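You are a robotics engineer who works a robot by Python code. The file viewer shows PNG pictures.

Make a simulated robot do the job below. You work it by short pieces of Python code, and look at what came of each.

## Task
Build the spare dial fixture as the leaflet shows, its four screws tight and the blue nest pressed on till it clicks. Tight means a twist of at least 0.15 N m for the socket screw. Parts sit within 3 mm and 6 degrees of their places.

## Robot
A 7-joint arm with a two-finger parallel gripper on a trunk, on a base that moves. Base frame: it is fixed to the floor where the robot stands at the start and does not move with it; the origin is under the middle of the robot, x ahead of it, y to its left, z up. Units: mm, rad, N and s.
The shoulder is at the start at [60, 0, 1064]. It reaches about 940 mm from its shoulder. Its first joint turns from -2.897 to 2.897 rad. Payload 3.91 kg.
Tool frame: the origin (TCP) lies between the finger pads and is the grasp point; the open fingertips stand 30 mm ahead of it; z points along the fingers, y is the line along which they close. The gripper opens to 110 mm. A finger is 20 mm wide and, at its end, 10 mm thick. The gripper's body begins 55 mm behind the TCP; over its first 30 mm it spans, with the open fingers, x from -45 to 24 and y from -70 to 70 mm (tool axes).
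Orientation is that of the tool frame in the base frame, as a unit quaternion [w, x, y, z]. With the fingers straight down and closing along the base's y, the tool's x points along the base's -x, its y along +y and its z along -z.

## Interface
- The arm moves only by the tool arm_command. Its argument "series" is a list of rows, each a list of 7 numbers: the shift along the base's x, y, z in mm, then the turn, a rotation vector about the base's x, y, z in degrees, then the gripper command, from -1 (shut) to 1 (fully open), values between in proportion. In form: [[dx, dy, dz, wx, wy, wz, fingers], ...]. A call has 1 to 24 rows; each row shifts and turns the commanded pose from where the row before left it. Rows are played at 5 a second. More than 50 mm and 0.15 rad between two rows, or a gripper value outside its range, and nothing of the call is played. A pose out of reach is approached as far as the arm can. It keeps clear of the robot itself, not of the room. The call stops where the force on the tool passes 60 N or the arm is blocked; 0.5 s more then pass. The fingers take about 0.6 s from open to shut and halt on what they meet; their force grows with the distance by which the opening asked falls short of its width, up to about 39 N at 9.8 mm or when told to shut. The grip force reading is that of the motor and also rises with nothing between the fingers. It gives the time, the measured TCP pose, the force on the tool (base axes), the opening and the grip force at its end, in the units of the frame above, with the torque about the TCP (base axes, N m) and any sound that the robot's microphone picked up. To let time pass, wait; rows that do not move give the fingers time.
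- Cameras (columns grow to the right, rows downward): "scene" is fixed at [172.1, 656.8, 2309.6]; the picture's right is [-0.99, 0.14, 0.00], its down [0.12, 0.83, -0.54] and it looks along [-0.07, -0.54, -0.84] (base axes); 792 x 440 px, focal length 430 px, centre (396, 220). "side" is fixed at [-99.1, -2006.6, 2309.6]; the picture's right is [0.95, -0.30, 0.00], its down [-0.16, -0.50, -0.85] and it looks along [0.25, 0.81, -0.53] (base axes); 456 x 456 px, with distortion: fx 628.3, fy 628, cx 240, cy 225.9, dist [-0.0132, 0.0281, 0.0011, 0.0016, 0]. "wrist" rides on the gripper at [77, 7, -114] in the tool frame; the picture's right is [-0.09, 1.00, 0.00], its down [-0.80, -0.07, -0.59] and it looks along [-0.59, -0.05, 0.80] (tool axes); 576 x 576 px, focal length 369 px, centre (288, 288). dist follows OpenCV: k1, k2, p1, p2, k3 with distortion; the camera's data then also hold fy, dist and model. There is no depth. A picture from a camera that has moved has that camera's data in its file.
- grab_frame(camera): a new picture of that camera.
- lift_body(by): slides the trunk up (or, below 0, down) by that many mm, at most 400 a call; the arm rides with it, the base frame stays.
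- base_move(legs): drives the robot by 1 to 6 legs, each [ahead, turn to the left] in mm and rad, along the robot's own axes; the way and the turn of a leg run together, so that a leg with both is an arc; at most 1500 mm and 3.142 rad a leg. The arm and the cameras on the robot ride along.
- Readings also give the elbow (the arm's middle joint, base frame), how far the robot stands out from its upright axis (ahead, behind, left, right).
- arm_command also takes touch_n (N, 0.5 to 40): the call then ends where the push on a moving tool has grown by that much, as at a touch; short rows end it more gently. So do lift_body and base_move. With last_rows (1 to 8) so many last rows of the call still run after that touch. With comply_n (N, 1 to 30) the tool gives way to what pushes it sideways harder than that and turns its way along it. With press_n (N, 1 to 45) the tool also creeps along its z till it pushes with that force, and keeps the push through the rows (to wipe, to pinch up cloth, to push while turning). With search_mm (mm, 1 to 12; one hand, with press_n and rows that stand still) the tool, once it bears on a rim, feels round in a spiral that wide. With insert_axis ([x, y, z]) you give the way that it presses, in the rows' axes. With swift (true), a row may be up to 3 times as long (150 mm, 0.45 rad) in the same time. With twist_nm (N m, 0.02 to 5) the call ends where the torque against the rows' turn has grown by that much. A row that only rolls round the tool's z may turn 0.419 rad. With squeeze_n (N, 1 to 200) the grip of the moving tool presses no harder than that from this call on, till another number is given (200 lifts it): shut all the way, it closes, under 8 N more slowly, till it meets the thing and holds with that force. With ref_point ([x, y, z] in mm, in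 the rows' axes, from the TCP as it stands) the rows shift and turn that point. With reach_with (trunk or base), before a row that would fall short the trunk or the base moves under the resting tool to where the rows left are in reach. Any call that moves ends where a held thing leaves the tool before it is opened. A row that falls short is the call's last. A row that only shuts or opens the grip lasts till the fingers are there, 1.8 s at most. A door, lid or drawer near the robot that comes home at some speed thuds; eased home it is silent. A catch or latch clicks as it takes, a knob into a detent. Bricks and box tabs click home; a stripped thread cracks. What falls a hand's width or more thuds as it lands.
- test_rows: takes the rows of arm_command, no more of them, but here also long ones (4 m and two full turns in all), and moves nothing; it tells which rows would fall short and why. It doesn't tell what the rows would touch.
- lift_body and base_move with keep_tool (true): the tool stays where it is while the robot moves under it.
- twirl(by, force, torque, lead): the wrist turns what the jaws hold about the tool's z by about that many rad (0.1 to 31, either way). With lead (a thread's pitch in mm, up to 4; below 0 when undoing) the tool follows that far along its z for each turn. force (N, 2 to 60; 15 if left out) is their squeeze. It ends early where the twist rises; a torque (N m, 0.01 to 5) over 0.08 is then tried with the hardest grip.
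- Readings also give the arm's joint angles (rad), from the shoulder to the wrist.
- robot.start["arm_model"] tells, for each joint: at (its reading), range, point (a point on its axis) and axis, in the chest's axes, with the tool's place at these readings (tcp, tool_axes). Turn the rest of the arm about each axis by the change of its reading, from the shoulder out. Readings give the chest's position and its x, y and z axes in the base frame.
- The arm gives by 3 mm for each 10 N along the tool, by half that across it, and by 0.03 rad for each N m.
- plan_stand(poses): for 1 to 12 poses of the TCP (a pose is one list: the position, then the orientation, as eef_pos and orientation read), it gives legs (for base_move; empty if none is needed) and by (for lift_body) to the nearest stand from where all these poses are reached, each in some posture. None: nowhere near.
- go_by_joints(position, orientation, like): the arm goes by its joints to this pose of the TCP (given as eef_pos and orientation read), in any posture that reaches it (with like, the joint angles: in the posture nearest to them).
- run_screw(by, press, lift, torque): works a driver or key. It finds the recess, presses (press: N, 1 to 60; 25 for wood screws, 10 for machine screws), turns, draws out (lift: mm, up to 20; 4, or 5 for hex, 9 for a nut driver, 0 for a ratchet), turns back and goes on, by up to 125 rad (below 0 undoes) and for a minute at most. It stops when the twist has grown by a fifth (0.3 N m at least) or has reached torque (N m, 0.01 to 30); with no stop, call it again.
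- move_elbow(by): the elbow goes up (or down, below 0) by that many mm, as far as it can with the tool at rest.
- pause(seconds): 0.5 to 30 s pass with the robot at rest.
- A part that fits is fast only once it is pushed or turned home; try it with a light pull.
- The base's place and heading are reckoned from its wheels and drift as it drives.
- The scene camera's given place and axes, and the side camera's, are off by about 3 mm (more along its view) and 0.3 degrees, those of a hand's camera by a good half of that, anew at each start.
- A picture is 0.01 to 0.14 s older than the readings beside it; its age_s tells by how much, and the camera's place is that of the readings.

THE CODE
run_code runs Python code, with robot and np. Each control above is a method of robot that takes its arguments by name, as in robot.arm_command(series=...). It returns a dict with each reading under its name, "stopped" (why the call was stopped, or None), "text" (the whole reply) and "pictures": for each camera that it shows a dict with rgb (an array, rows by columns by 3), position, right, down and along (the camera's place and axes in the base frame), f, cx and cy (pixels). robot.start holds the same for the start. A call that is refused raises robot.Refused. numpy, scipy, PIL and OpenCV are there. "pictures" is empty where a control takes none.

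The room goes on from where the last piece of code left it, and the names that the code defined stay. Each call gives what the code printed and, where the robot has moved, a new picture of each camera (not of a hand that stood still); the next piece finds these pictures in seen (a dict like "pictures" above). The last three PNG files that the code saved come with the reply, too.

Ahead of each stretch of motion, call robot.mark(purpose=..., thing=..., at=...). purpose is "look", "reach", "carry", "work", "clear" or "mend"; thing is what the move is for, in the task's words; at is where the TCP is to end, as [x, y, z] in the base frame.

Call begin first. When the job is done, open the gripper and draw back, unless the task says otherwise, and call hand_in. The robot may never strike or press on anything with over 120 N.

Request:
begin()

```text
The code runs in /workdir/runs/start0.
t: 0.0
eef_pos: [280.0, -215.6, 1065.2]
orientation: [-0.001, 0.0, 1.0, 0.0]
force: [0.6, 0.4, 0.0]
torque: [0.0, -0.02, -0.01]
finger_gap: 110.2
gripper_force: 0.0
joint angles: [0.164, -0.106, -0.574, 2.292, -0.072, 0.942, -0.695]
elbow: [48.2, -19.3, 1447.1]
trunk travel left (down, up): [-509.0, 101.0]
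robot x, y, heading: [-0.8, -0.0, 0.001]
stands out: [339.0, 250.0, 258.0, 286.0]
chest position: [-0.5, -0.4, 1063.5]
chest axes: [[1.0, 0.0, 0.0], [0.0, 1.0, 0.0], [0.0, 0.0, 1.0]]
at 0 s; pictures: scene, wrist, side
```

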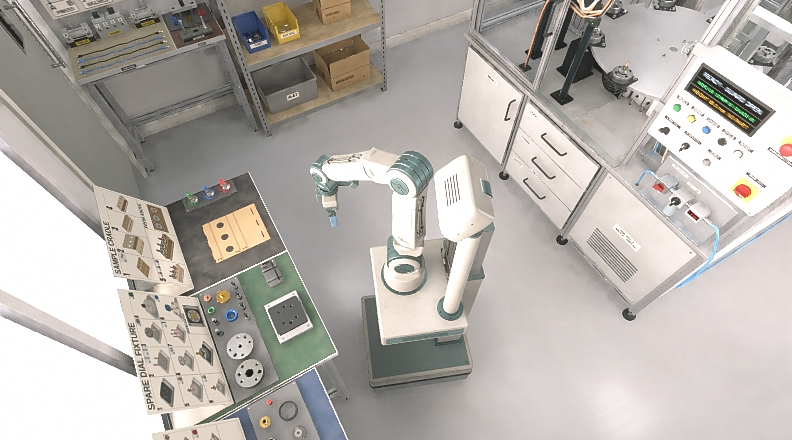

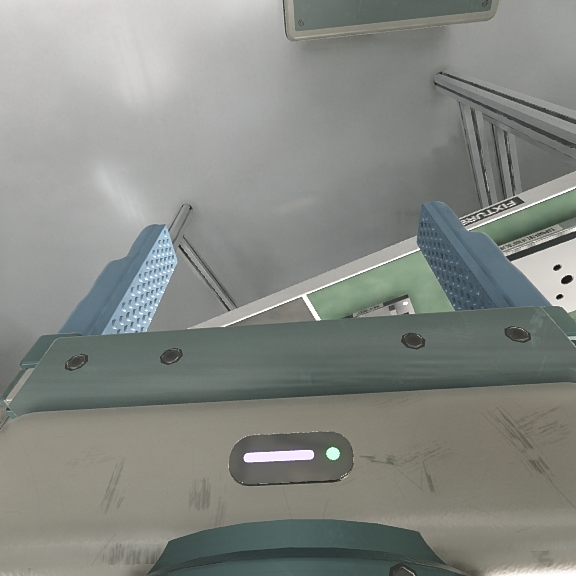

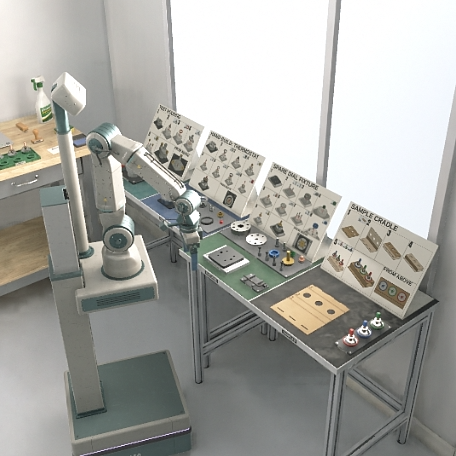

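```python
from PIL import Image
import cv2, json
print(robot.start.keys())
print({k:v for k,v in robot.start.items() if k not in('pictures','text')})
P=robot.start['pictures']
for k,v in P.items(): print(k,{a:b for a,b in v.items() if a!='rgb'})
def avg(cam,n=8):
    fr=[]
    for i in range(n):
        r=robot.grab_frame(camera=cam)
        p=r['pictures'][cam]; fr.append(p['rgb'].astype(np.float32))
    p=dict(p); p['rgb']=np.clip(np.mean(fr,0),0,255).astype(np.uint8); p['std']=np.std(fr,0).mean()
    return p
def crop(p,x0,y0,x1,y1,s,name):
    im=Image.fromarray(p['rgb'] if isinstance(p,dict) else p).crop((x0,y0,x1,y1)).resize((int((x1-x0)*s),int((y1-y0)*s)),Image.LANCZOS); im.save(name); return im
sc=avg('scene'); sd=avg('side'); print(sc['std'],sd['std'])
crop(sc,100,230,350,430,5,'a.png'); crop(sd,190,150,370,320,6,'b.png')
```

```text
dict_keys(['stopped', 'text', 't', 'eef_pos', 'orientation', 'force', 'torque', 'finger_gap', 'gripper_force', 'joint angles', 'elbow', 'trunk travel left (down, up)', 'robot x, y, heading', 'stands out', 'chest position', 'chest axes', 'pictures', 'arm_model'])
{'stopped': None, 't': 0.0, 'eef_pos': [280.0, -215.6, 1065.2], 'orientation': [-0.001, 0.0, 1.0, 0.0], 'force': [0.6, 0.4, 0.0], 'torque': [0.0, -0.02, -0.01], 'finger_gap': 110.2, 'gripper_force': 0.0, 'joint angles': [0.164, -0.106, -0.574, 2.292, -0.072, 0.942, -0.695], 'elbow': [48.2, -19.3, 1447.1], 'trunk travel left (down, up)': [-509.0, 101.0], 'robot x, y, heading': [-0.8, -0.0, 0.001], 'stands out': [339.0, 250.0, 258.0, 286.0], 'chest position': [-0.5, -0.4, 1063.5], 'chest axes': [[1.0, 0.0, 0.0], [0.0, 1.0, 0.0], [0.0, 0.0, 1.0]], 'arm_model': {'at': [0.16389, -0.10681, -0.57491, 2.29074, -0.07173, 0.94161, -0.69394], 'range': [[-2.86234, 2.86234], [-1.46608,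 2.05949], [-2.56563, 2.56563], [0.03491, 2.56563], [-2.86234, 2.86234], [-2.00713, 2.00713], [-3.00197, 3.00197]], 'point': [[60.0, 0.0, -159.9], [60.0, 0.0, 0.1], [48.0, 2.0, 113.4], [47.8, -18.8, 381.3], [132.7, -93.0, 345.9], [280.7, -216.1, 205.8], [280.7, -216.1, 135.8]], 'axis': [[0.0, 0.0, -1.0], [0.1631, 0.9866, 0.0], [-0.1052, 0.0174, 0.9943], [0.6704, 0.7397, 0.058], [0.6216, -0.5172, -0.5884], [0.6396, 0.7687, 0.0], [0.0001, 0.0, -1.0]], 'slides': [False, False, False, False, False, False, False], 'tcp': [280.7, -216.1, 0.8], 'tool_axes': [[-1.0, 0.0001, -0.0001], [0.0001, 1.0, 0.0], [0.0001, 0.0, -1.0]]}}
scene {'position': array([ 172.1,  656.8, 2309.6]), 'right': array([-0.9905,  0.1374,  0.    ]), 'down': array([ 0.1155,  0.8328, -0.5414]), 'along': array([-0.0744, -0.5363, -0.8408]), 'f': 429.9, 'cx': 396.0, 'cy': 220.0, 'age_s': 0.105}
wrist {'position': array([ 202.9, -210.4, 1177.8]), 'right': array([0.0888, 0.996 , 0.0013]), 'down': array([ 0.8003, -0.0721,  0.5952]), 'along': array([ 0.5929, -0.0517, -0.8036]), 'f': 369.0, 'cx': 288.0, 'cy': 288.0, 'age_s': 0.03}
side {'position': array([  -99.1, -2006.6,  2309.6]), 'right': array([ 0.9544, -0.2984,  0.    ]), 'down': array([-0.1573, -0.503 , -0.8499]), 'along': array([ 0.2536,  0.8111, -0.527 ]), 'f': 628.3, 'cx': 240.0, 'cy': 225.9, 'fy': 628.0, 'dist': array([-0.0132,  0.0281,  0.0011,  0.0016,  0.    ]), 'model': 'radial', 'age_s': 0.098}
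0.7098338 0.6824533
at 0 s; pictures: a.png, b.png
```

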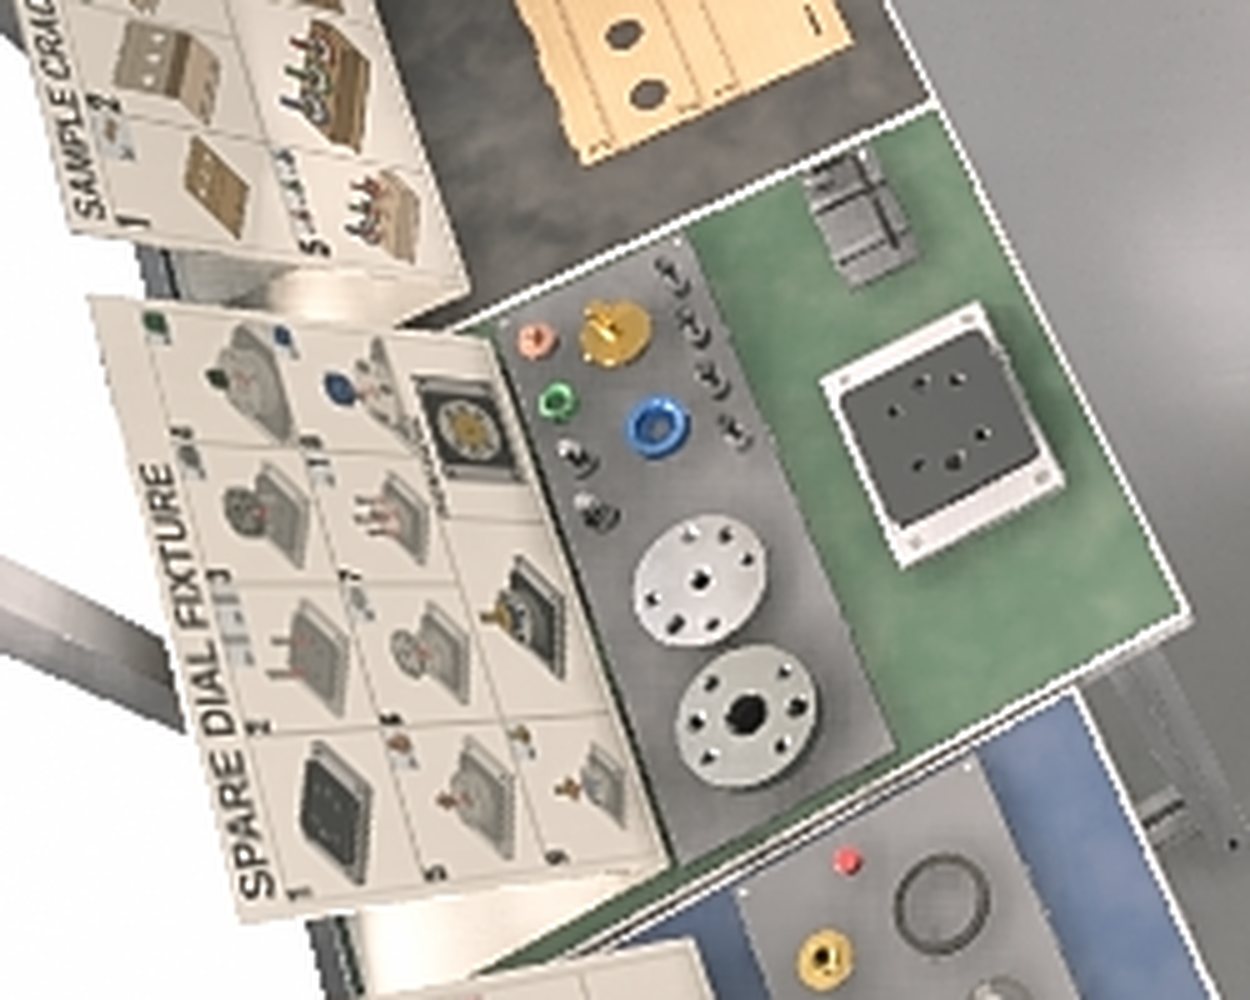

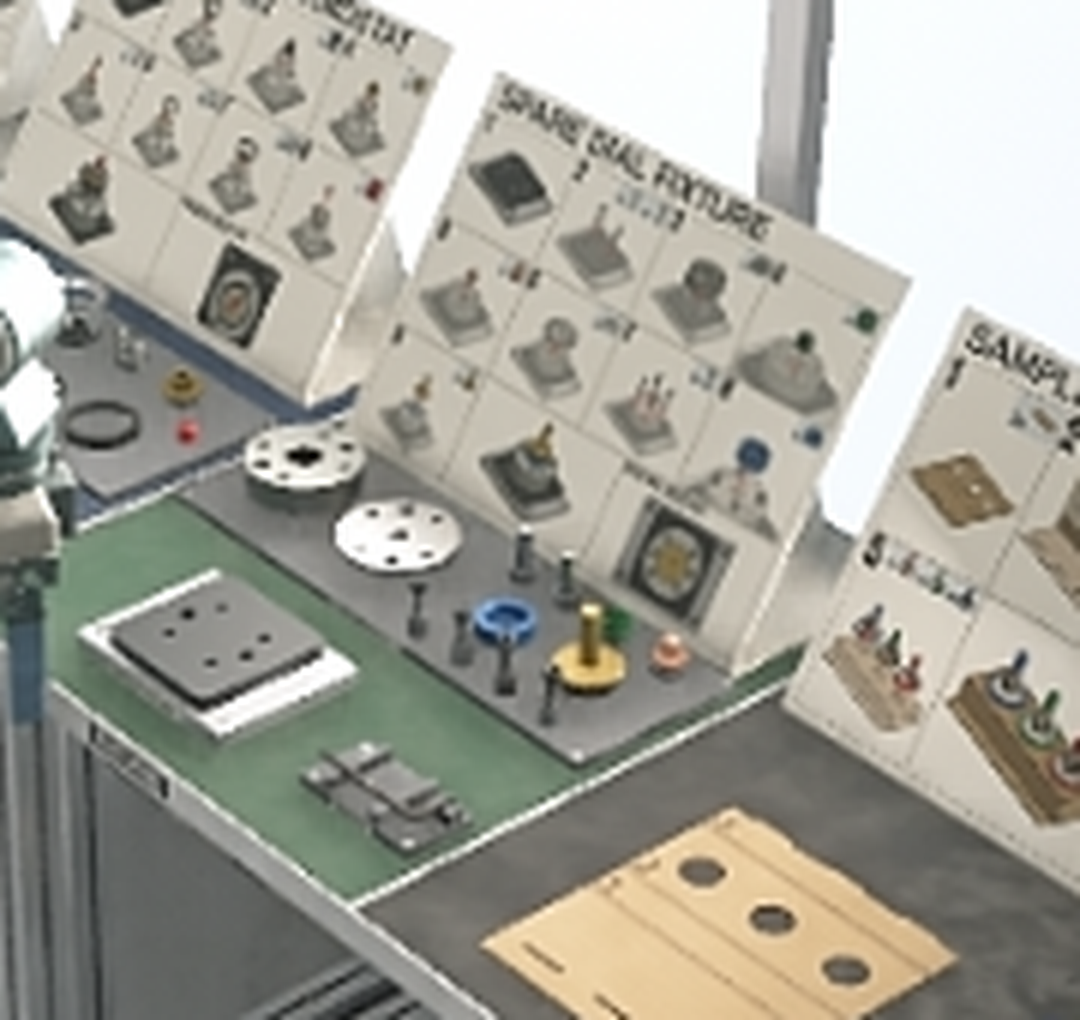

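```python
from scipy.spatial.transform import Rotation as Rot
np.set_printoptions(precision=3,suppress=True,linewidth=160)
def ray(p,u,v):
    if 'dist' in p:
        K=np.array([[p['f'],0,p['cx']],[0,p['fy'],p['cy']],[0,0,1]])
        x,y=cv2.undistortPoints(np.array([[[u,v]]],float),K,np.array(p['dist']))[0,0]
    else: x,y=(u-p['cx'])/p['f'],(v-p['cy'])/p['f']
    d=np.array(p['along'])+x*np.array(p['right'])+y*np.array(p['down']); return np.array(p['position'],float),d/np.linalg.norm(d)
def onz(p,u,v,z):
    o,d=ray(p,u,v); return o+d*(z-o[2])/d[2]
def tri(obs):
    A=np.zeros((3,3));b=np.zeros(3);rs=[ray(*o) for o in obs]
    for o,d in rs:
        M=np.eye(3)-np.outer(d,d);A+=M;b+=M@o
    X=np.linalg.solve(A,b)
    return X,[round(float(np.linalg.norm(np.cross(X-o,d))),2) for o,d in rs]
def proj(p,X):
    X=np.asarray(X,float)-p['position']; z=X@p['along']
    return np.stack([p['cx']+p['f']*(X@p['right'])/z,p['cy']+p.get('fy',p['f'])*(X@p['down'])/z],-1)
A=lambda x,y:(sc,100+x/5,230+y/5); B=lambda x,y:(sd,190+x/6,150+y/6)
pts={'benchcorner':((937,105),(352,910)),'wplate_a':((977,302),(222,738)),'wplate_b':((822,380),(358,672)),'wplate_c':((903,567),(217,570)),'wplate_d':((1065,487),(78,635)),
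'disc1':((746,714),(305,456)),'disc2':((701,580),(399,535)),'blue':((657,425),(505,615)),'gold':((617,333),(592,665)),'copper':((535,340),(670,650)),'green':((558,401),(615,618)),
'leafTL':((240,920),(498,73)),'leafTR':((88,296),(912,279)),'leafBR':((492,340),(733,677)),'traycorner':((686,230),(578,764)),'pin1':((585,505),(524,532)),'pin2':((566,449),(567,556))}
W={}
for k,(a,b) in pts.items():
    W[k],e=tri([A(*a),B(*b)]); print(k,W[k],e)
print(onz(*A(1190,615),W['benchcorner'][2]),onz(*A(670,865),W['benchcorner'][2]))
for q in [(857,215),(665,268),(690,325),(712,378),(735,432)]: print(onz(*A(*q),W['benchcorner'][2]+20))
```

```text
benchcorner [ 490.943 -219.657  801.775] [3.22, 3.22]
wplate_a [458.484 -37.693 817.092] [3.25, 3.25]
wplate_b [570.588   8.642 816.746] [2.19, 2.19]
wplate_c [511.642 156.17  818.814] [3.32, 3.32]
wplate_d [398.146 112.892 814.522] [2.87, 2.87]
disc1 [607.503 248.544 842.531] [2.41, 2.41]
disc2 [647.142 148.917 826.968] [2.58, 2.58]
blue [685.259  30.748 826.092] [2.73, 2.73]
gold [719.998 -45.277 826.563] [3.6, 3.6]
copper [777.554 -46.815 828.528] [2.72, 2.72]
green [756.824   2.941 827.115] [2.53, 2.53]
leafTL [ 802.295  381.858 1065.796] [0.69, 0.69]
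leafTR [ 959.225   -2.126 1066.429] [2.17, 2.17]
leafBR [818.827 -61.735 806.818] [3.38, 3.38]
traycorner [ 678.612 -130.316  812.219] [2.73, 2.73]
pin1 [722.036  92.838 849.848] [2.21, 2.21]
pin2 [738.217  50.898 852.337] [2.65, 2.65]
[314.114 212.376 801.775] [661.942 328.045 801.775]
[ 544.112 -119.374  821.775]
[686.263 -94.775 821.775]
[664.916 -45.564 821.775]
[646.547  -1.267 821.775]
[627.939  42.658 821.775]
at 0 s; pictures: none, as the robot has not moved
```

```python
TH=np.arctan2(0.379,0.925)
N_=np.array([np.cos(TH),np.sin(TH),0]); L_=np.array([-np.sin(TH),np.cos(TH),0]); Z_=np.array([0,0,1.])
R0=np.diag([-1.,1,-1])
def Rt(yaw,tilt=0):  # yaw deg about z, tilt deg: fingers lean forward (away from camera side)
    return Rot.from_euler('z',yaw,degrees=True).as_matrix()@Rot.from_euler('y',-tilt,degrees=True).as_matrix()@R0
def quat(R):
    x,y,z,w=Rot.from_matrix(R).as_quat(); return [w,x,y,z]
def Rq(q): return Rot.from_quat([q[1],q[2],q[3],q[0]]).as_matrix()
AM=robot.start['arm_model']
def fk(q,chest=(0,0,1063.5)):
    T=np.eye(4); pts=[]
    for i in range(7):
        a=np.array(AM['axis'][i]);a=a/np.linalg.norm(a);p=np.array(AM['point'][i])
        pts.append((T@np.r_[p,1])[:3]+chest)
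        R=Rot.from_rotvec(a*(q[i]-AM['at'][i])).as_matrix(); M=np.eye(4);M[:3,:3]=R;M[:3,3]=p-R@p; T=T@M
    return (T@np.r_[AM['tcp'],1])[:3]+chest, T[:3,:3]@np.array(AM['tool_axes']).T, pts
p=np.array(AM['point']); print(np.linalg.norm(p[3]-p[1]),np.linalg.norm(p[5]-p[3]))
for j4 in (0.035,0.3,0.6,1,2,2.56):
    q=list(AM['at']);q[3]=j4;_,_,pp=fk(q);print(j4,np.linalg.norm(pp[5]-pp[1]))
poses=[list(x)+quat(Rt(22)) for x in [(778,-47,835),(778,-47,930),(607,248,850),(485,60,850),(485,60,1000),(544,-119,840)]]
r=robot.plan_stand(poses=poses);print(r['text'])
for k,v in W.items(): print(k,np.round([v@N_,v@L_,v[2]]))
```

```text
381.858245949986 352.093666515034
0.035 731.2579184068716
0.3 733.1522526402665
0.6 719.8192143141663
1 677.0451442927792
2 458.7032298724619
2.56 283.1398074704867
legs: [[0.0, -0.464], [167.7, 0.0], [0.0, 0.464]]
by: 0.0
benchcorner [ 371. -389.  802.]
wplate_a [ 410. -209.  817.]
wplate_b [ 531. -208.  817.]
wplate_c [533. -49. 819.]
wplate_d [411. -46. 815.]
disc1 [656.  -0. 843.]
disc2 [ 655. -108.  827.]
blue [ 646. -231.  826.]
gold [ 649. -315.  827.]
copper [ 702. -338.  829.]
green [ 701. -284.  827.]
leafTL [ 887.   49. 1066.]
leafTR [ 887. -366. 1066.]
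leafBR [ 734. -368.  807.]
traycorner [ 579. -378.  812.]
pin1 [ 703. -188.  850.]
pin2 [ 702. -233.  852.]
at 0 s; pictures: scene, wrist, side
```

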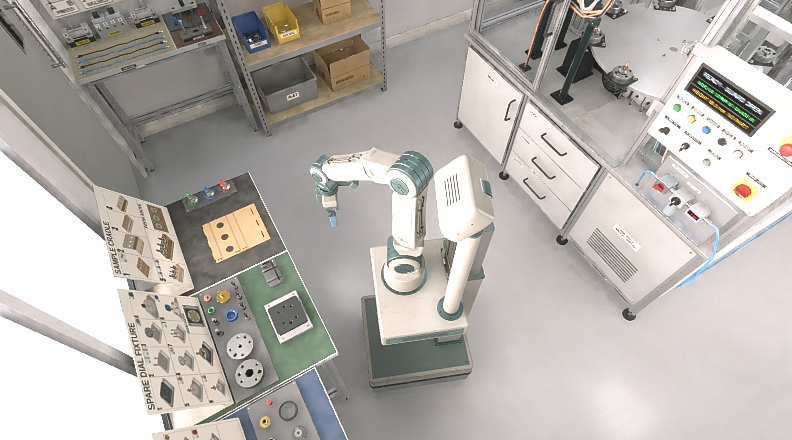

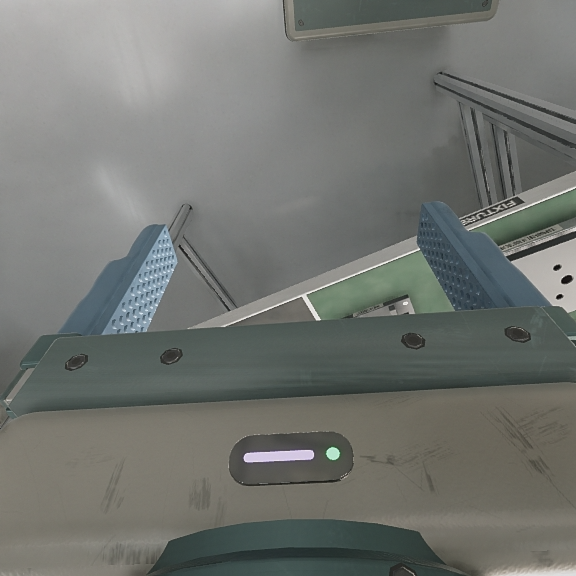

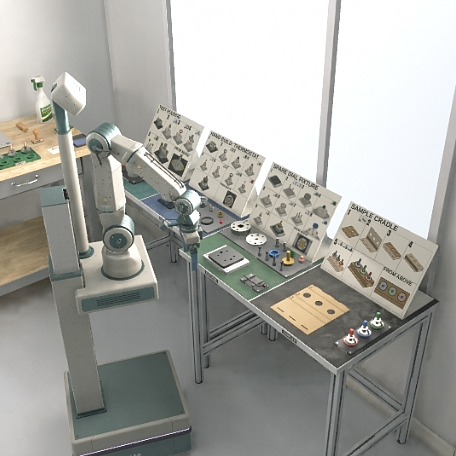

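```python
wr0=avg('wrist')
crop(sc,290,220,500,420,5,'a.png'); crop(sd,40,230,280,456,4.5,'b.png')
print('leg foot wrist',onz(wr0,440,78,0),onz(wr0,187,207,0))
print('leg foot side',onz(sd,199,382,0),onz(sd,207,368,0))
print('base front corners',[onz(wr0,288,40,z) for z in (100,200,250)],[onz(wr0,497,18,z) for z in (100,200,250)])
```

```text
leg foot wrist [382.411 201.81    0.   ] [ 698.058 -599.162    0.   ]
leg foot side [376.688 200.658   0.   ] [439.613 282.661   0.   ]
base front corners [array([ 252.176, -213.304,  100.   ]), array([ 247.604, -213.034,  200.   ]), array([ 245.318, -212.899,  250.   ])] [array([253.04, 281.5 , 100.  ]), array([248.388, 235.861, 200.   ]), array([246.062, 213.041, 250.   ])]
at 0 s; pictures: a.png, b.png
```

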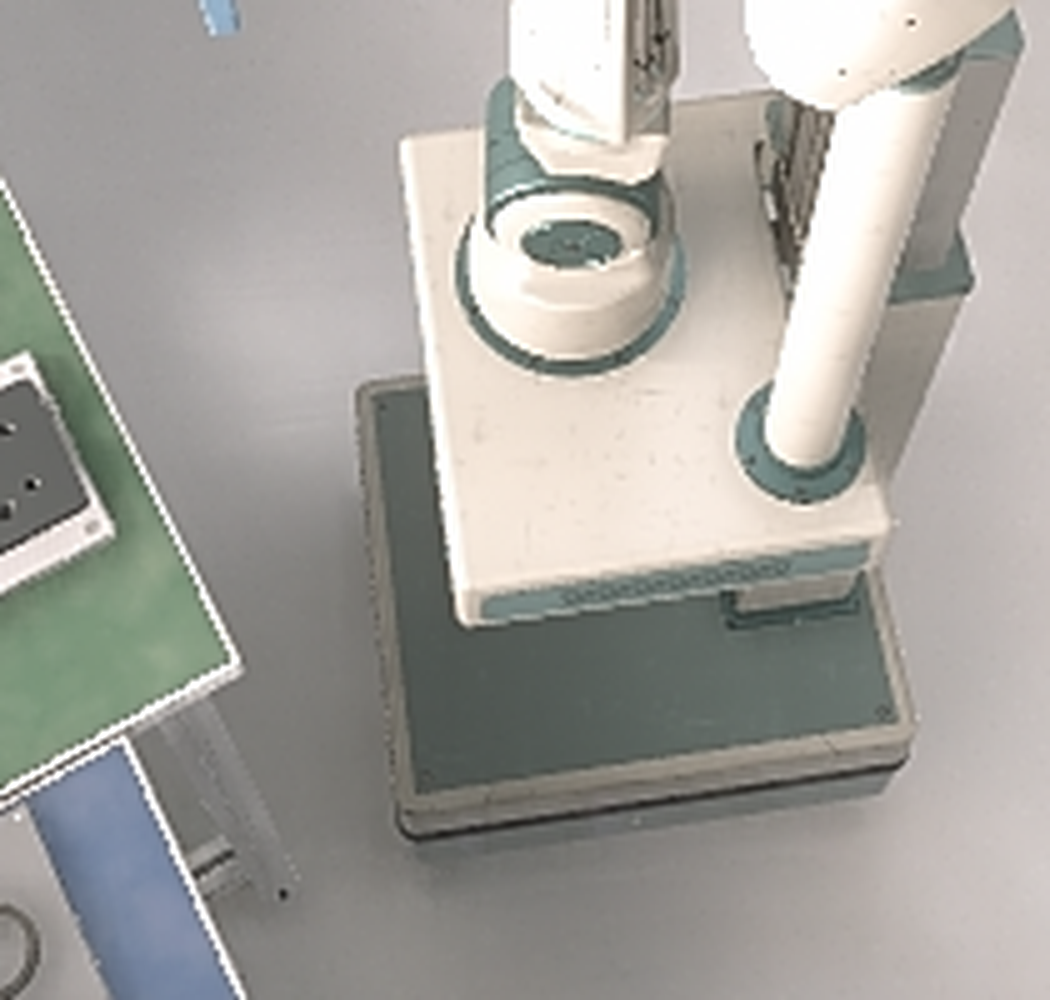

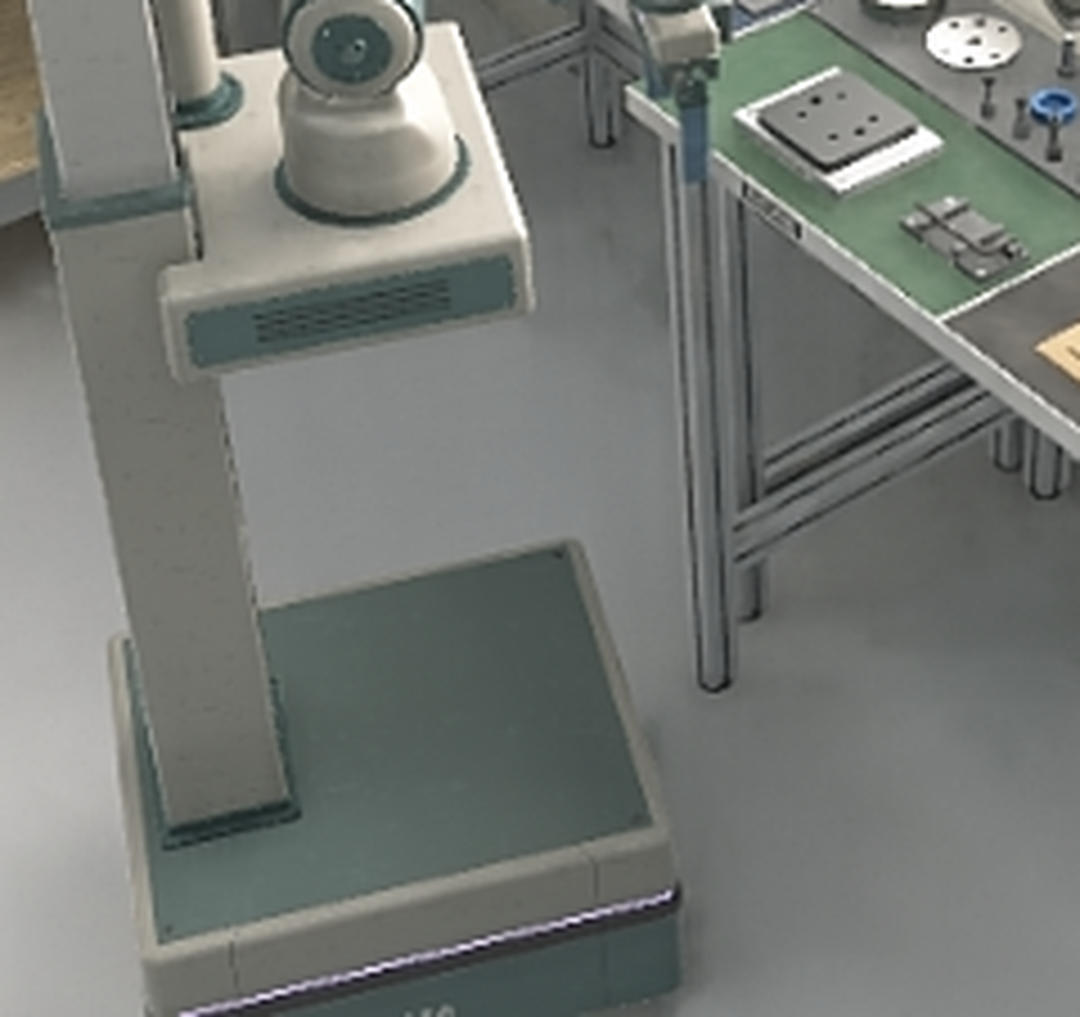

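```python
S={'r':robot.start,'g':1.0}
def upd(r,show=True):
    S['r']=r
    if show: print('t',r['t'],'pos',r['eef_pos'],'ypr',ypr(Rq(r['orientation'])),'F',r['force'],'T',r['torque'],'gap',r['finger_gap'],'gf',r['gripper_force'],'stop',r['stopped'],{k:v for k,v in r.items() if k not in robot.start})
    return r
def ypr(R): return np.round(Rot.from_matrix(R@R0.T).as_euler('ZYX',degrees=True),2)
def pos(): return np.array(S['r']['eef_pos'],float)
def ori(): return Rq(S['r']['orientation'])
def G(mm): return float(np.clip(mm/55.-1,-1,1))
def BN(n,l,z): return n*N_+l*L_+z*Z_
def path_rows(way,R=None,g=None,step=40,rstep=0.13,p0=None,Rs=None,g0=None,rot_span=(0,1),g_span=(0,1),rnd=25):
    p0=pos() if p0 is None else np.array(p0,float); Rs=ori() if Rs is None else Rs
    g0=S['g'] if g0 is None else g0; g=g0 if g is None else g; R=Rs if R is None else R
    pts=[p0]+[np.array(w,float) for w in way]; dense=[pts[0]]
    for i in range(1,len(pts)-1):
        a,b,c=pts[i-1:i+2]; la,lc=np.linalg.norm(a-b),np.linalg.norm(c-b)
        ra=min(rnd,la*0.5);rc=min(rnd,lc*0.5)
        A_=b+(a-b)/max(la,1e-9)*ra;C_=b+(c-b)/max(lc,1e-9)*rc
        for t in np.linspace(0,1,9): dense.append((1-t)**2*A_+2*t*(1-t)*b+t*t*C_)
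    dense.append(pts[-1]); dense=np.array(dense)
    s=np.r_[0,np.cumsum(np.linalg.norm(np.diff(dense,axis=0),axis=1)+1e-9)]
    rv=Rot.from_matrix(R@Rs.T).as_rotvec()
    for n in range(1,200):
        w=np.ones(n)
        if n>=3: w[0]=0.55;w[-1]=0.4
        if n>=6: w[-2]=0.75
        u=np.r_[0,np.cumsum(w)]/w.sum()
        Pp=np.stack([np.interp(u*s[-1],s,dense[:,k]) for k in range(3)],1)
        ur=np.clip((u-rot_span[0])/(rot_span[1]-rot_span[0]),0,1)
        if np.linalg.norm(np.diff(Pp,axis=0),axis=1).max()<=step and np.diff(ur).max()*np.linalg.norm(rv)<=rstep: break
    ug=np.clip((u-g_span[0])/(g_span[1]-g_span[0]),0,1)
    return [[*map(float,Pp[i+1]-Pp[i]),*map(float,np.degrees(rv)*(ur[i+1]-ur[i])),float(g0+(g-g0)*ug[i+1])] for i in range(n)]
def play(rows,show=True,**kw):
    for i in range(0,len(rows),24):
        r=robot.arm_command(series=rows[i:i+24],**kw); S['g']=rows[i:i+24][-1][6]; upd(r,show)
        if r['stopped']: break
    return r
def go(way,R=None,g=None,kw={},**k):
    if np.ndim(way)==1: way=[way]
    return play(path_rows(way,R,g,**k),**kw)
V={}
def shot(name,n=8):
    p=avg('wrist',n); p['tcp']=pos(); p['R']=ori(); p['gap']=S['r']['finger_gap']; V[name]=p; return p
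robot.mark(purpose='reach',thing='spare dial fixture bench',at=[355,-215,1065])
r=upd(robot.base_move(legs=[[75,0]])); print(r['text'])
tgt=BN(655,-165,1070)
rows=path_rows([tgt],Rt(22.3+3,42)); print(robot.test_rows(series=rows)['text'])
robot.mark(purpose='look',thing='leaflet',at=list(tgt))
play(rows)
p=shot('leaf1'); crop(p,0,0,576,340,2.6,'a.png')
```

```text
t 1.4 pos [352.8, -216.0, 1064.8] ypr [0.   0.11 0.  ] F [0.4, 0.1, -0.4] T [0.01, -0.02, 0.0] gap 110.2 gf 0.1 stop None {}
t: 1.4
eef_pos: [352.8, -216.0, 1064.8]
orientation: [-0.001, 0.0, 1.0, 0.0]
force: [0.4, 0.1, -0.4]
torque: [0.01, -0.02, 0.0]
finger_gap: 110.2
gripper_force: 0.1
joint angles: [0.164, -0.106, -0.574, 2.292, -0.072, 0.942, -0.695]
elbow: [118.0, -17.2, 1443.8]
trunk travel left (down, up): [-509.0, 101.0]
robot x, y, heading: [74.6, 3.0, 0.006]
stands out: [339.0, 250.0, 258.0, 286.0]
chest position: [72.1, 0.5, 1063.4]
chest axes: [[1.0, 0.0007, 0.0002], [-0.0007, 1.0, 0.0], [-0.0002, 0.0, 1.0]]
every row is in reach
t 4.4 pos [669.9, 95.7, 1070.3] ypr [ 25.55 -41.84  -0.5 ] F [0.3, 0.2, 0.3] T [0.01, -0.01, 0.01] gap 110.2 gf 0.1 stop None {"joints allow a turn about the tool's z of": [4.538, -3.84]}
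at 4 s; pictures: scene, wrist, side, a.png
```

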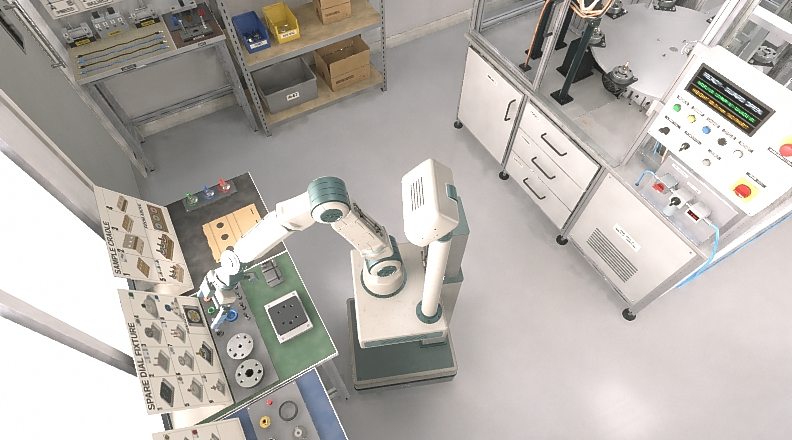

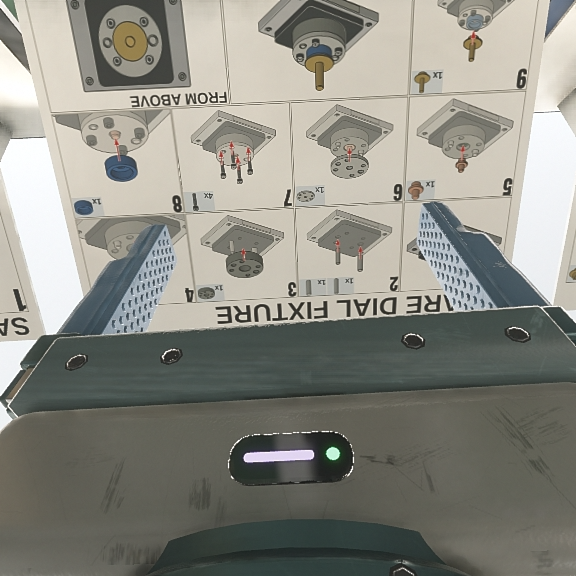

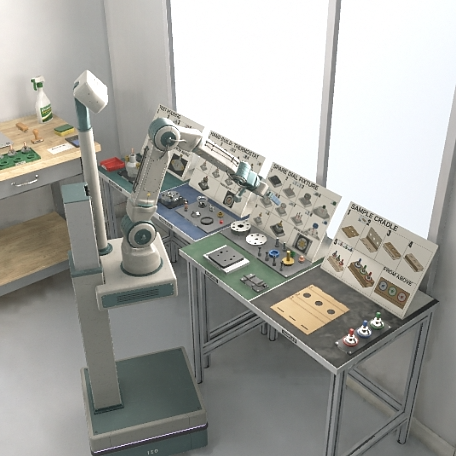

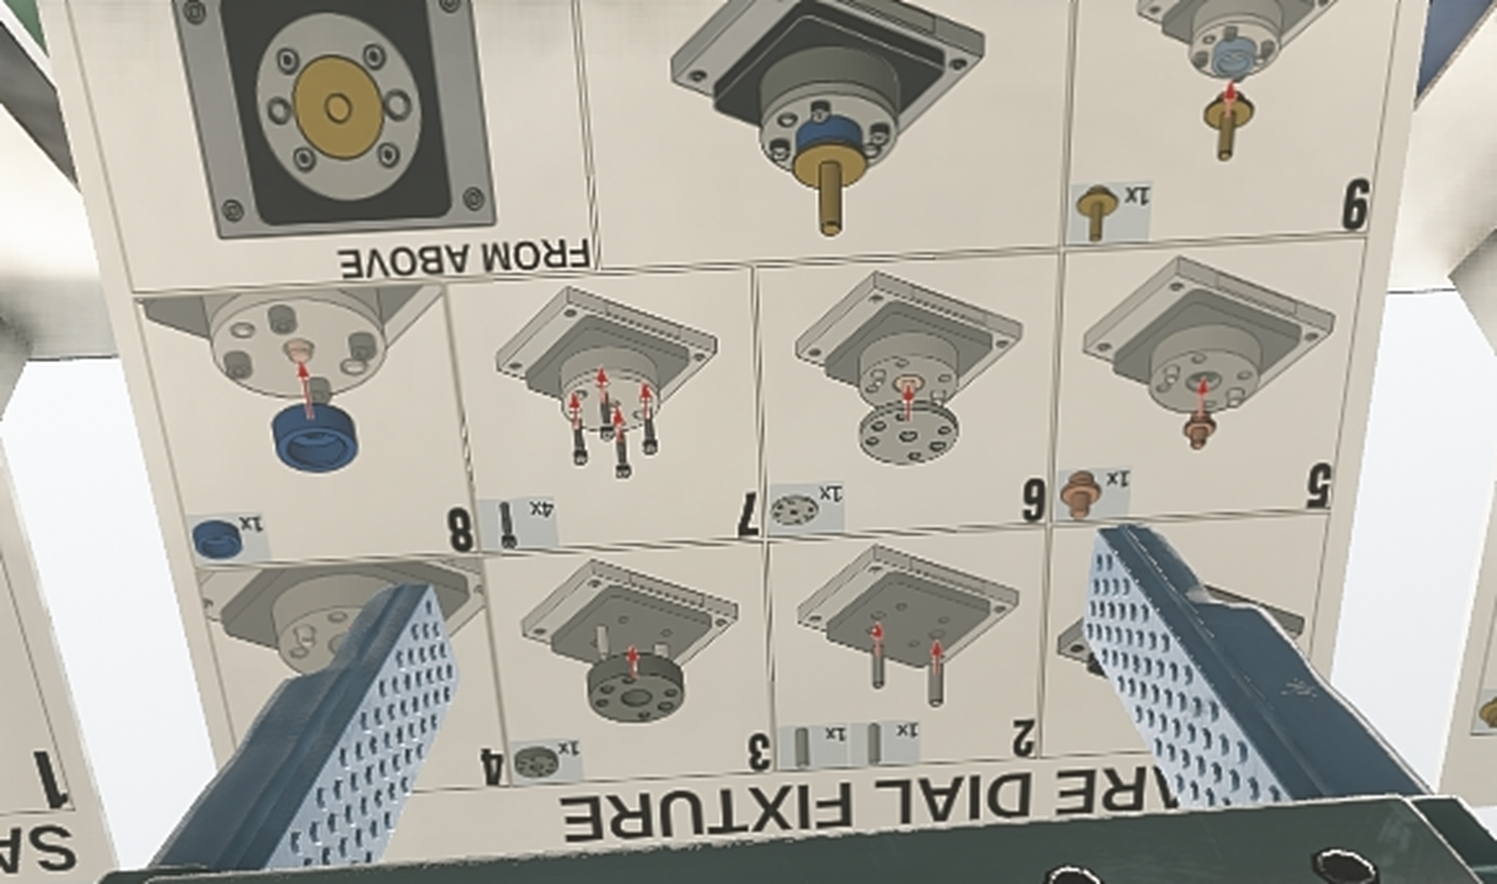

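```python
def cropr(p,x0,y0,x1,y1,s,name):
    crop(p,x0,y0,x1,y1,s,name).rotate(180).save(name)
p=V['leaf1']
cropr(p,185,200,415,305,7,'a.png');cropr(p,180,90,530,220,4.6,'b.png');cropr(p,50,0,400,220,4.4,'c.png')
print(S['r']['text'])
for nm,p in (('leaf1',V['leaf1']),):
    R=p['R'];print(R.T@(p['position']-p['tcp']),R.T@p['right'],R.T@p['down'],R.T@p['along'])
```

```text
t: 4.4
eef_pos: [669.9, 95.7, 1070.3]
orientation: [0.349, -0.205, 0.911, 0.075]
force: [0.3, 0.2, 0.3]
torque: [0.01, -0.01, 0.01]
finger_gap: 110.2
gripper_force: 0.1
joint angles: [-0.131, 0.239, -0.044, 2.053, 1.025, 0.278, -1.271]
elbow: [256.0, 15.9, 1423.7]
joints allow a turn about the tool's z of: [4.538, -3.84]
trunk travel left (down, up): [-509.0, 101.0]
robot x, y, heading: [74.7, 3.0, 0.006]
stands out: [649.0, 250.0, 258.0, 258.0]
chest position: [72.5, 0.6, 1063.4]
chest axes: [[1.0, 0.0007, 0.0], [-0.0007, 1.0, -0.0001], [0.0, 0.0001, 1.0]]
[  80.451    8.62  -113.049] [-0.088  0.996 -0.   ] [-0.8   -0.071 -0.595] [-0.593 -0.052  0.804]
at 4 s; pictures: a.png, b.png, c.png
```

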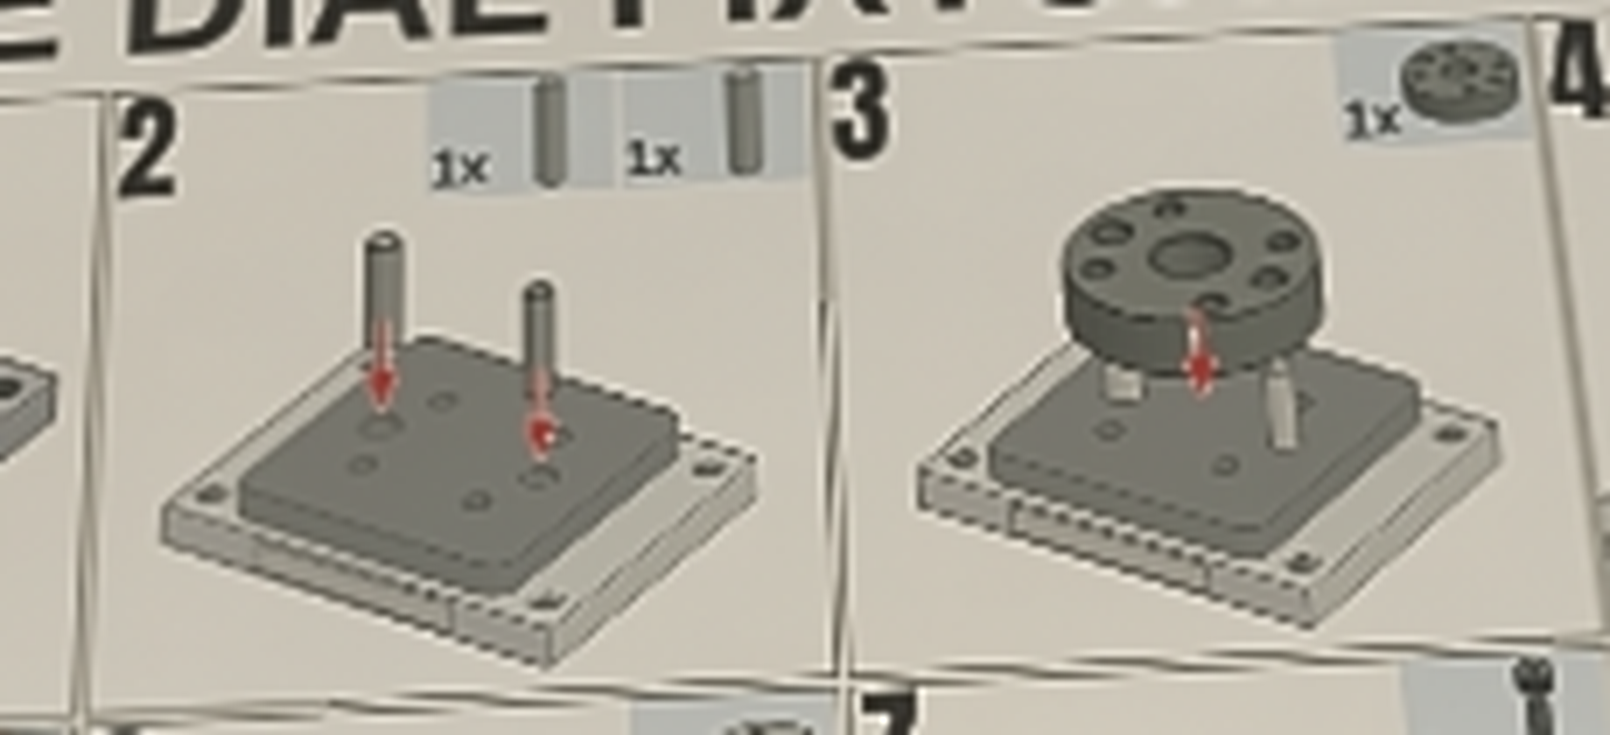

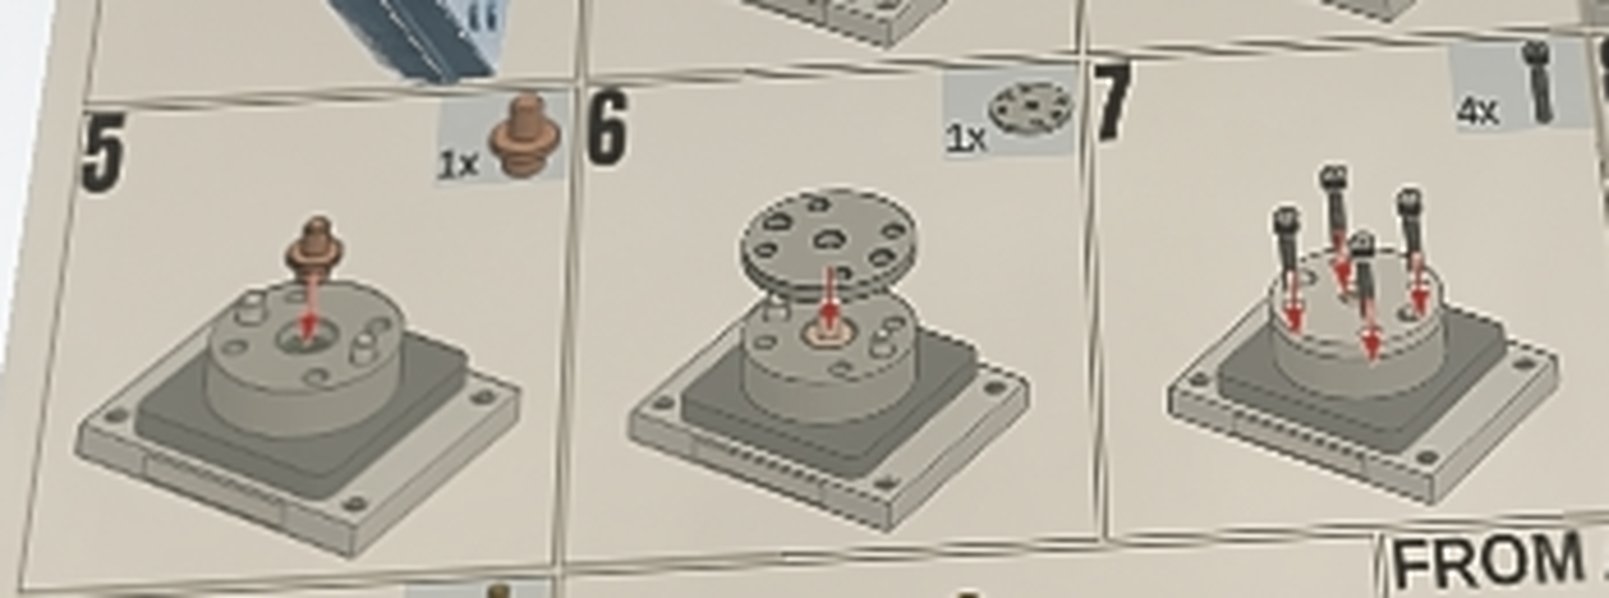

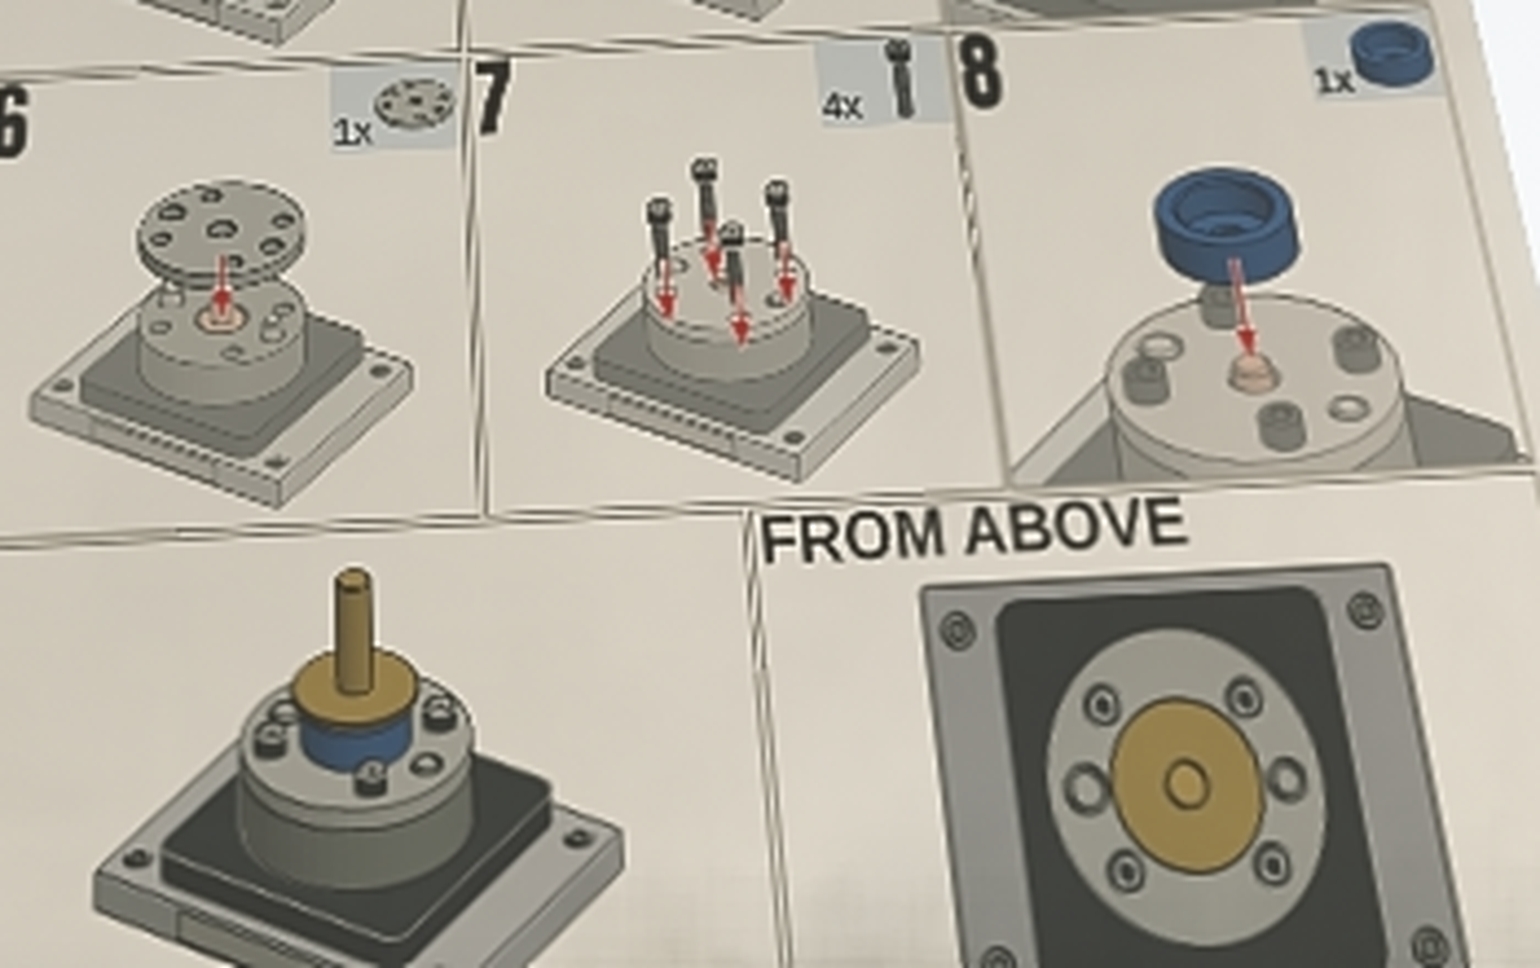

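```python
r=robot.grab_frame(camera='wrist'); print(r['text']); print({k:v for k,v in r.items() if k not in ('pictures','text')})
print({a:b for a,b in r['pictures']['wrist'].items() if a!='rgb'})
print(S['r']['pictures'].keys())
for k,v in S['r']['pictures'].items(): print(k,{a:b for a,b in v.items() if a!='rgb'})
print({a:b for a,b in seen['wrist'].items() if a!='rgb'})
print(tgt, fk(S['r']['joint angles'],S['r']['chest position'])[0], ypr(fk(S['r']['joint angles'])[1]))
```

```text
taken
{'stopped': None, 'taken': ''}
{'position': array([ 543.7,   46. , 1100.8]), 'right': array([-0.365,  0.929,  0.053]), 'down': array([0.208, 0.026, 0.978]), 'along': array([ 0.907,  0.368, -0.203]), 'f': 369.0, 'cx': 288.0, 'cy': 288.0, 'age_s': 0.027}
dict_keys([])
{'position': array([ 543.7,   46. , 1100.8]), 'right': array([-0.365,  0.929,  0.053]), 'down': array([0.208, 0.026, 0.978]), 'along': array([ 0.907,  0.368, -0.203]), 'f': 369.0, 'cx': 288.0, 'cy': 288.0, 'age_s': 0.027}
[ 668.655   95.655 1070.   ] [ 669.411   96.45  1068.483] [ 25.52 -41.91  -0.41]
at 4 s; pictures: none, as the robot has not moved
```

```python
def shot(name,n=8):
    p=avg('wrist',n); p['tcp']=pos(); p['R']=ori(); p['gap']=S['r']['finger_gap']; p['q']=S['r']['joint angles']; p['chest']=S['r']['chest position']; V[name]=p
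    R=p['R'];print(name,'cam in tool',R.T@(p['position']-p['tcp']),R.T@p['right'],R.T@p['along'],'fk-tcp',fk(p['q'],p['chest'])[0]-p['tcp'],'q',p['q'],'chest',p['chest'])
    return p
robot.mark(purpose='reach',thing='dowel pin',at=list(BN(660,-190,990)))
go(BN(675,-190,1055),Rt(25,42),G(34))
p=shot('leaf2'); cropr(p,0,0,576,340,2.8,'a.png')
go(BN(660,-190,990),Rt(22.3,0),G(60))
p=shot('tray1'); cropr(p,0,0,576,340,2.8,'b.png')
```

```text
t 5.3 pos [694.9, 80.6, 1053.4] ypr [ 25.02 -42.08   0.28] F [0.2, 0.4, 0.4] T [0.0, -0.02, -0.03] gap 34.1 gf 0.1 stop None {"joints allow a turn about the tool's z of": [4.538, -3.665]}
leaf2 cam in tool [  77.705    7.485 -114.587] [-0.088  0.996 -0.001] [-0.592 -0.051  0.804] fk-tcp [ 0.465 -0.961  0.592] q [-0.059, 0.316, -0.014, 1.99, 1.094, 0.298, -1.368] chest [72.6, 0.4, 1063.4]
t 7.4 pos [682.8, 74.8, 992.3] ypr [22.15 -0.23 -0.04] F [-0.6, -0.2, -0.6] T [0.02, -0.01, 0.01] gap 60.8 gf 0.1 stop None {"joints allow a turn about the tool's z of": [4.014, -3.491]}
tray1 cam in tool [  78.436    7.187 -112.614] [-0.089  0.996 -0.   ] [-0.591 -0.052  0.805] fk-tcp [ 0.335 -0.151 -0.578] q [-0.475, 0.641, -0.499, 1.569, 0.346, 1.018, -0.51] chest [72.7, -0.1, 1064.9]
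at 7 s; pictures: scene, wrist, side, a.png, b.png
```

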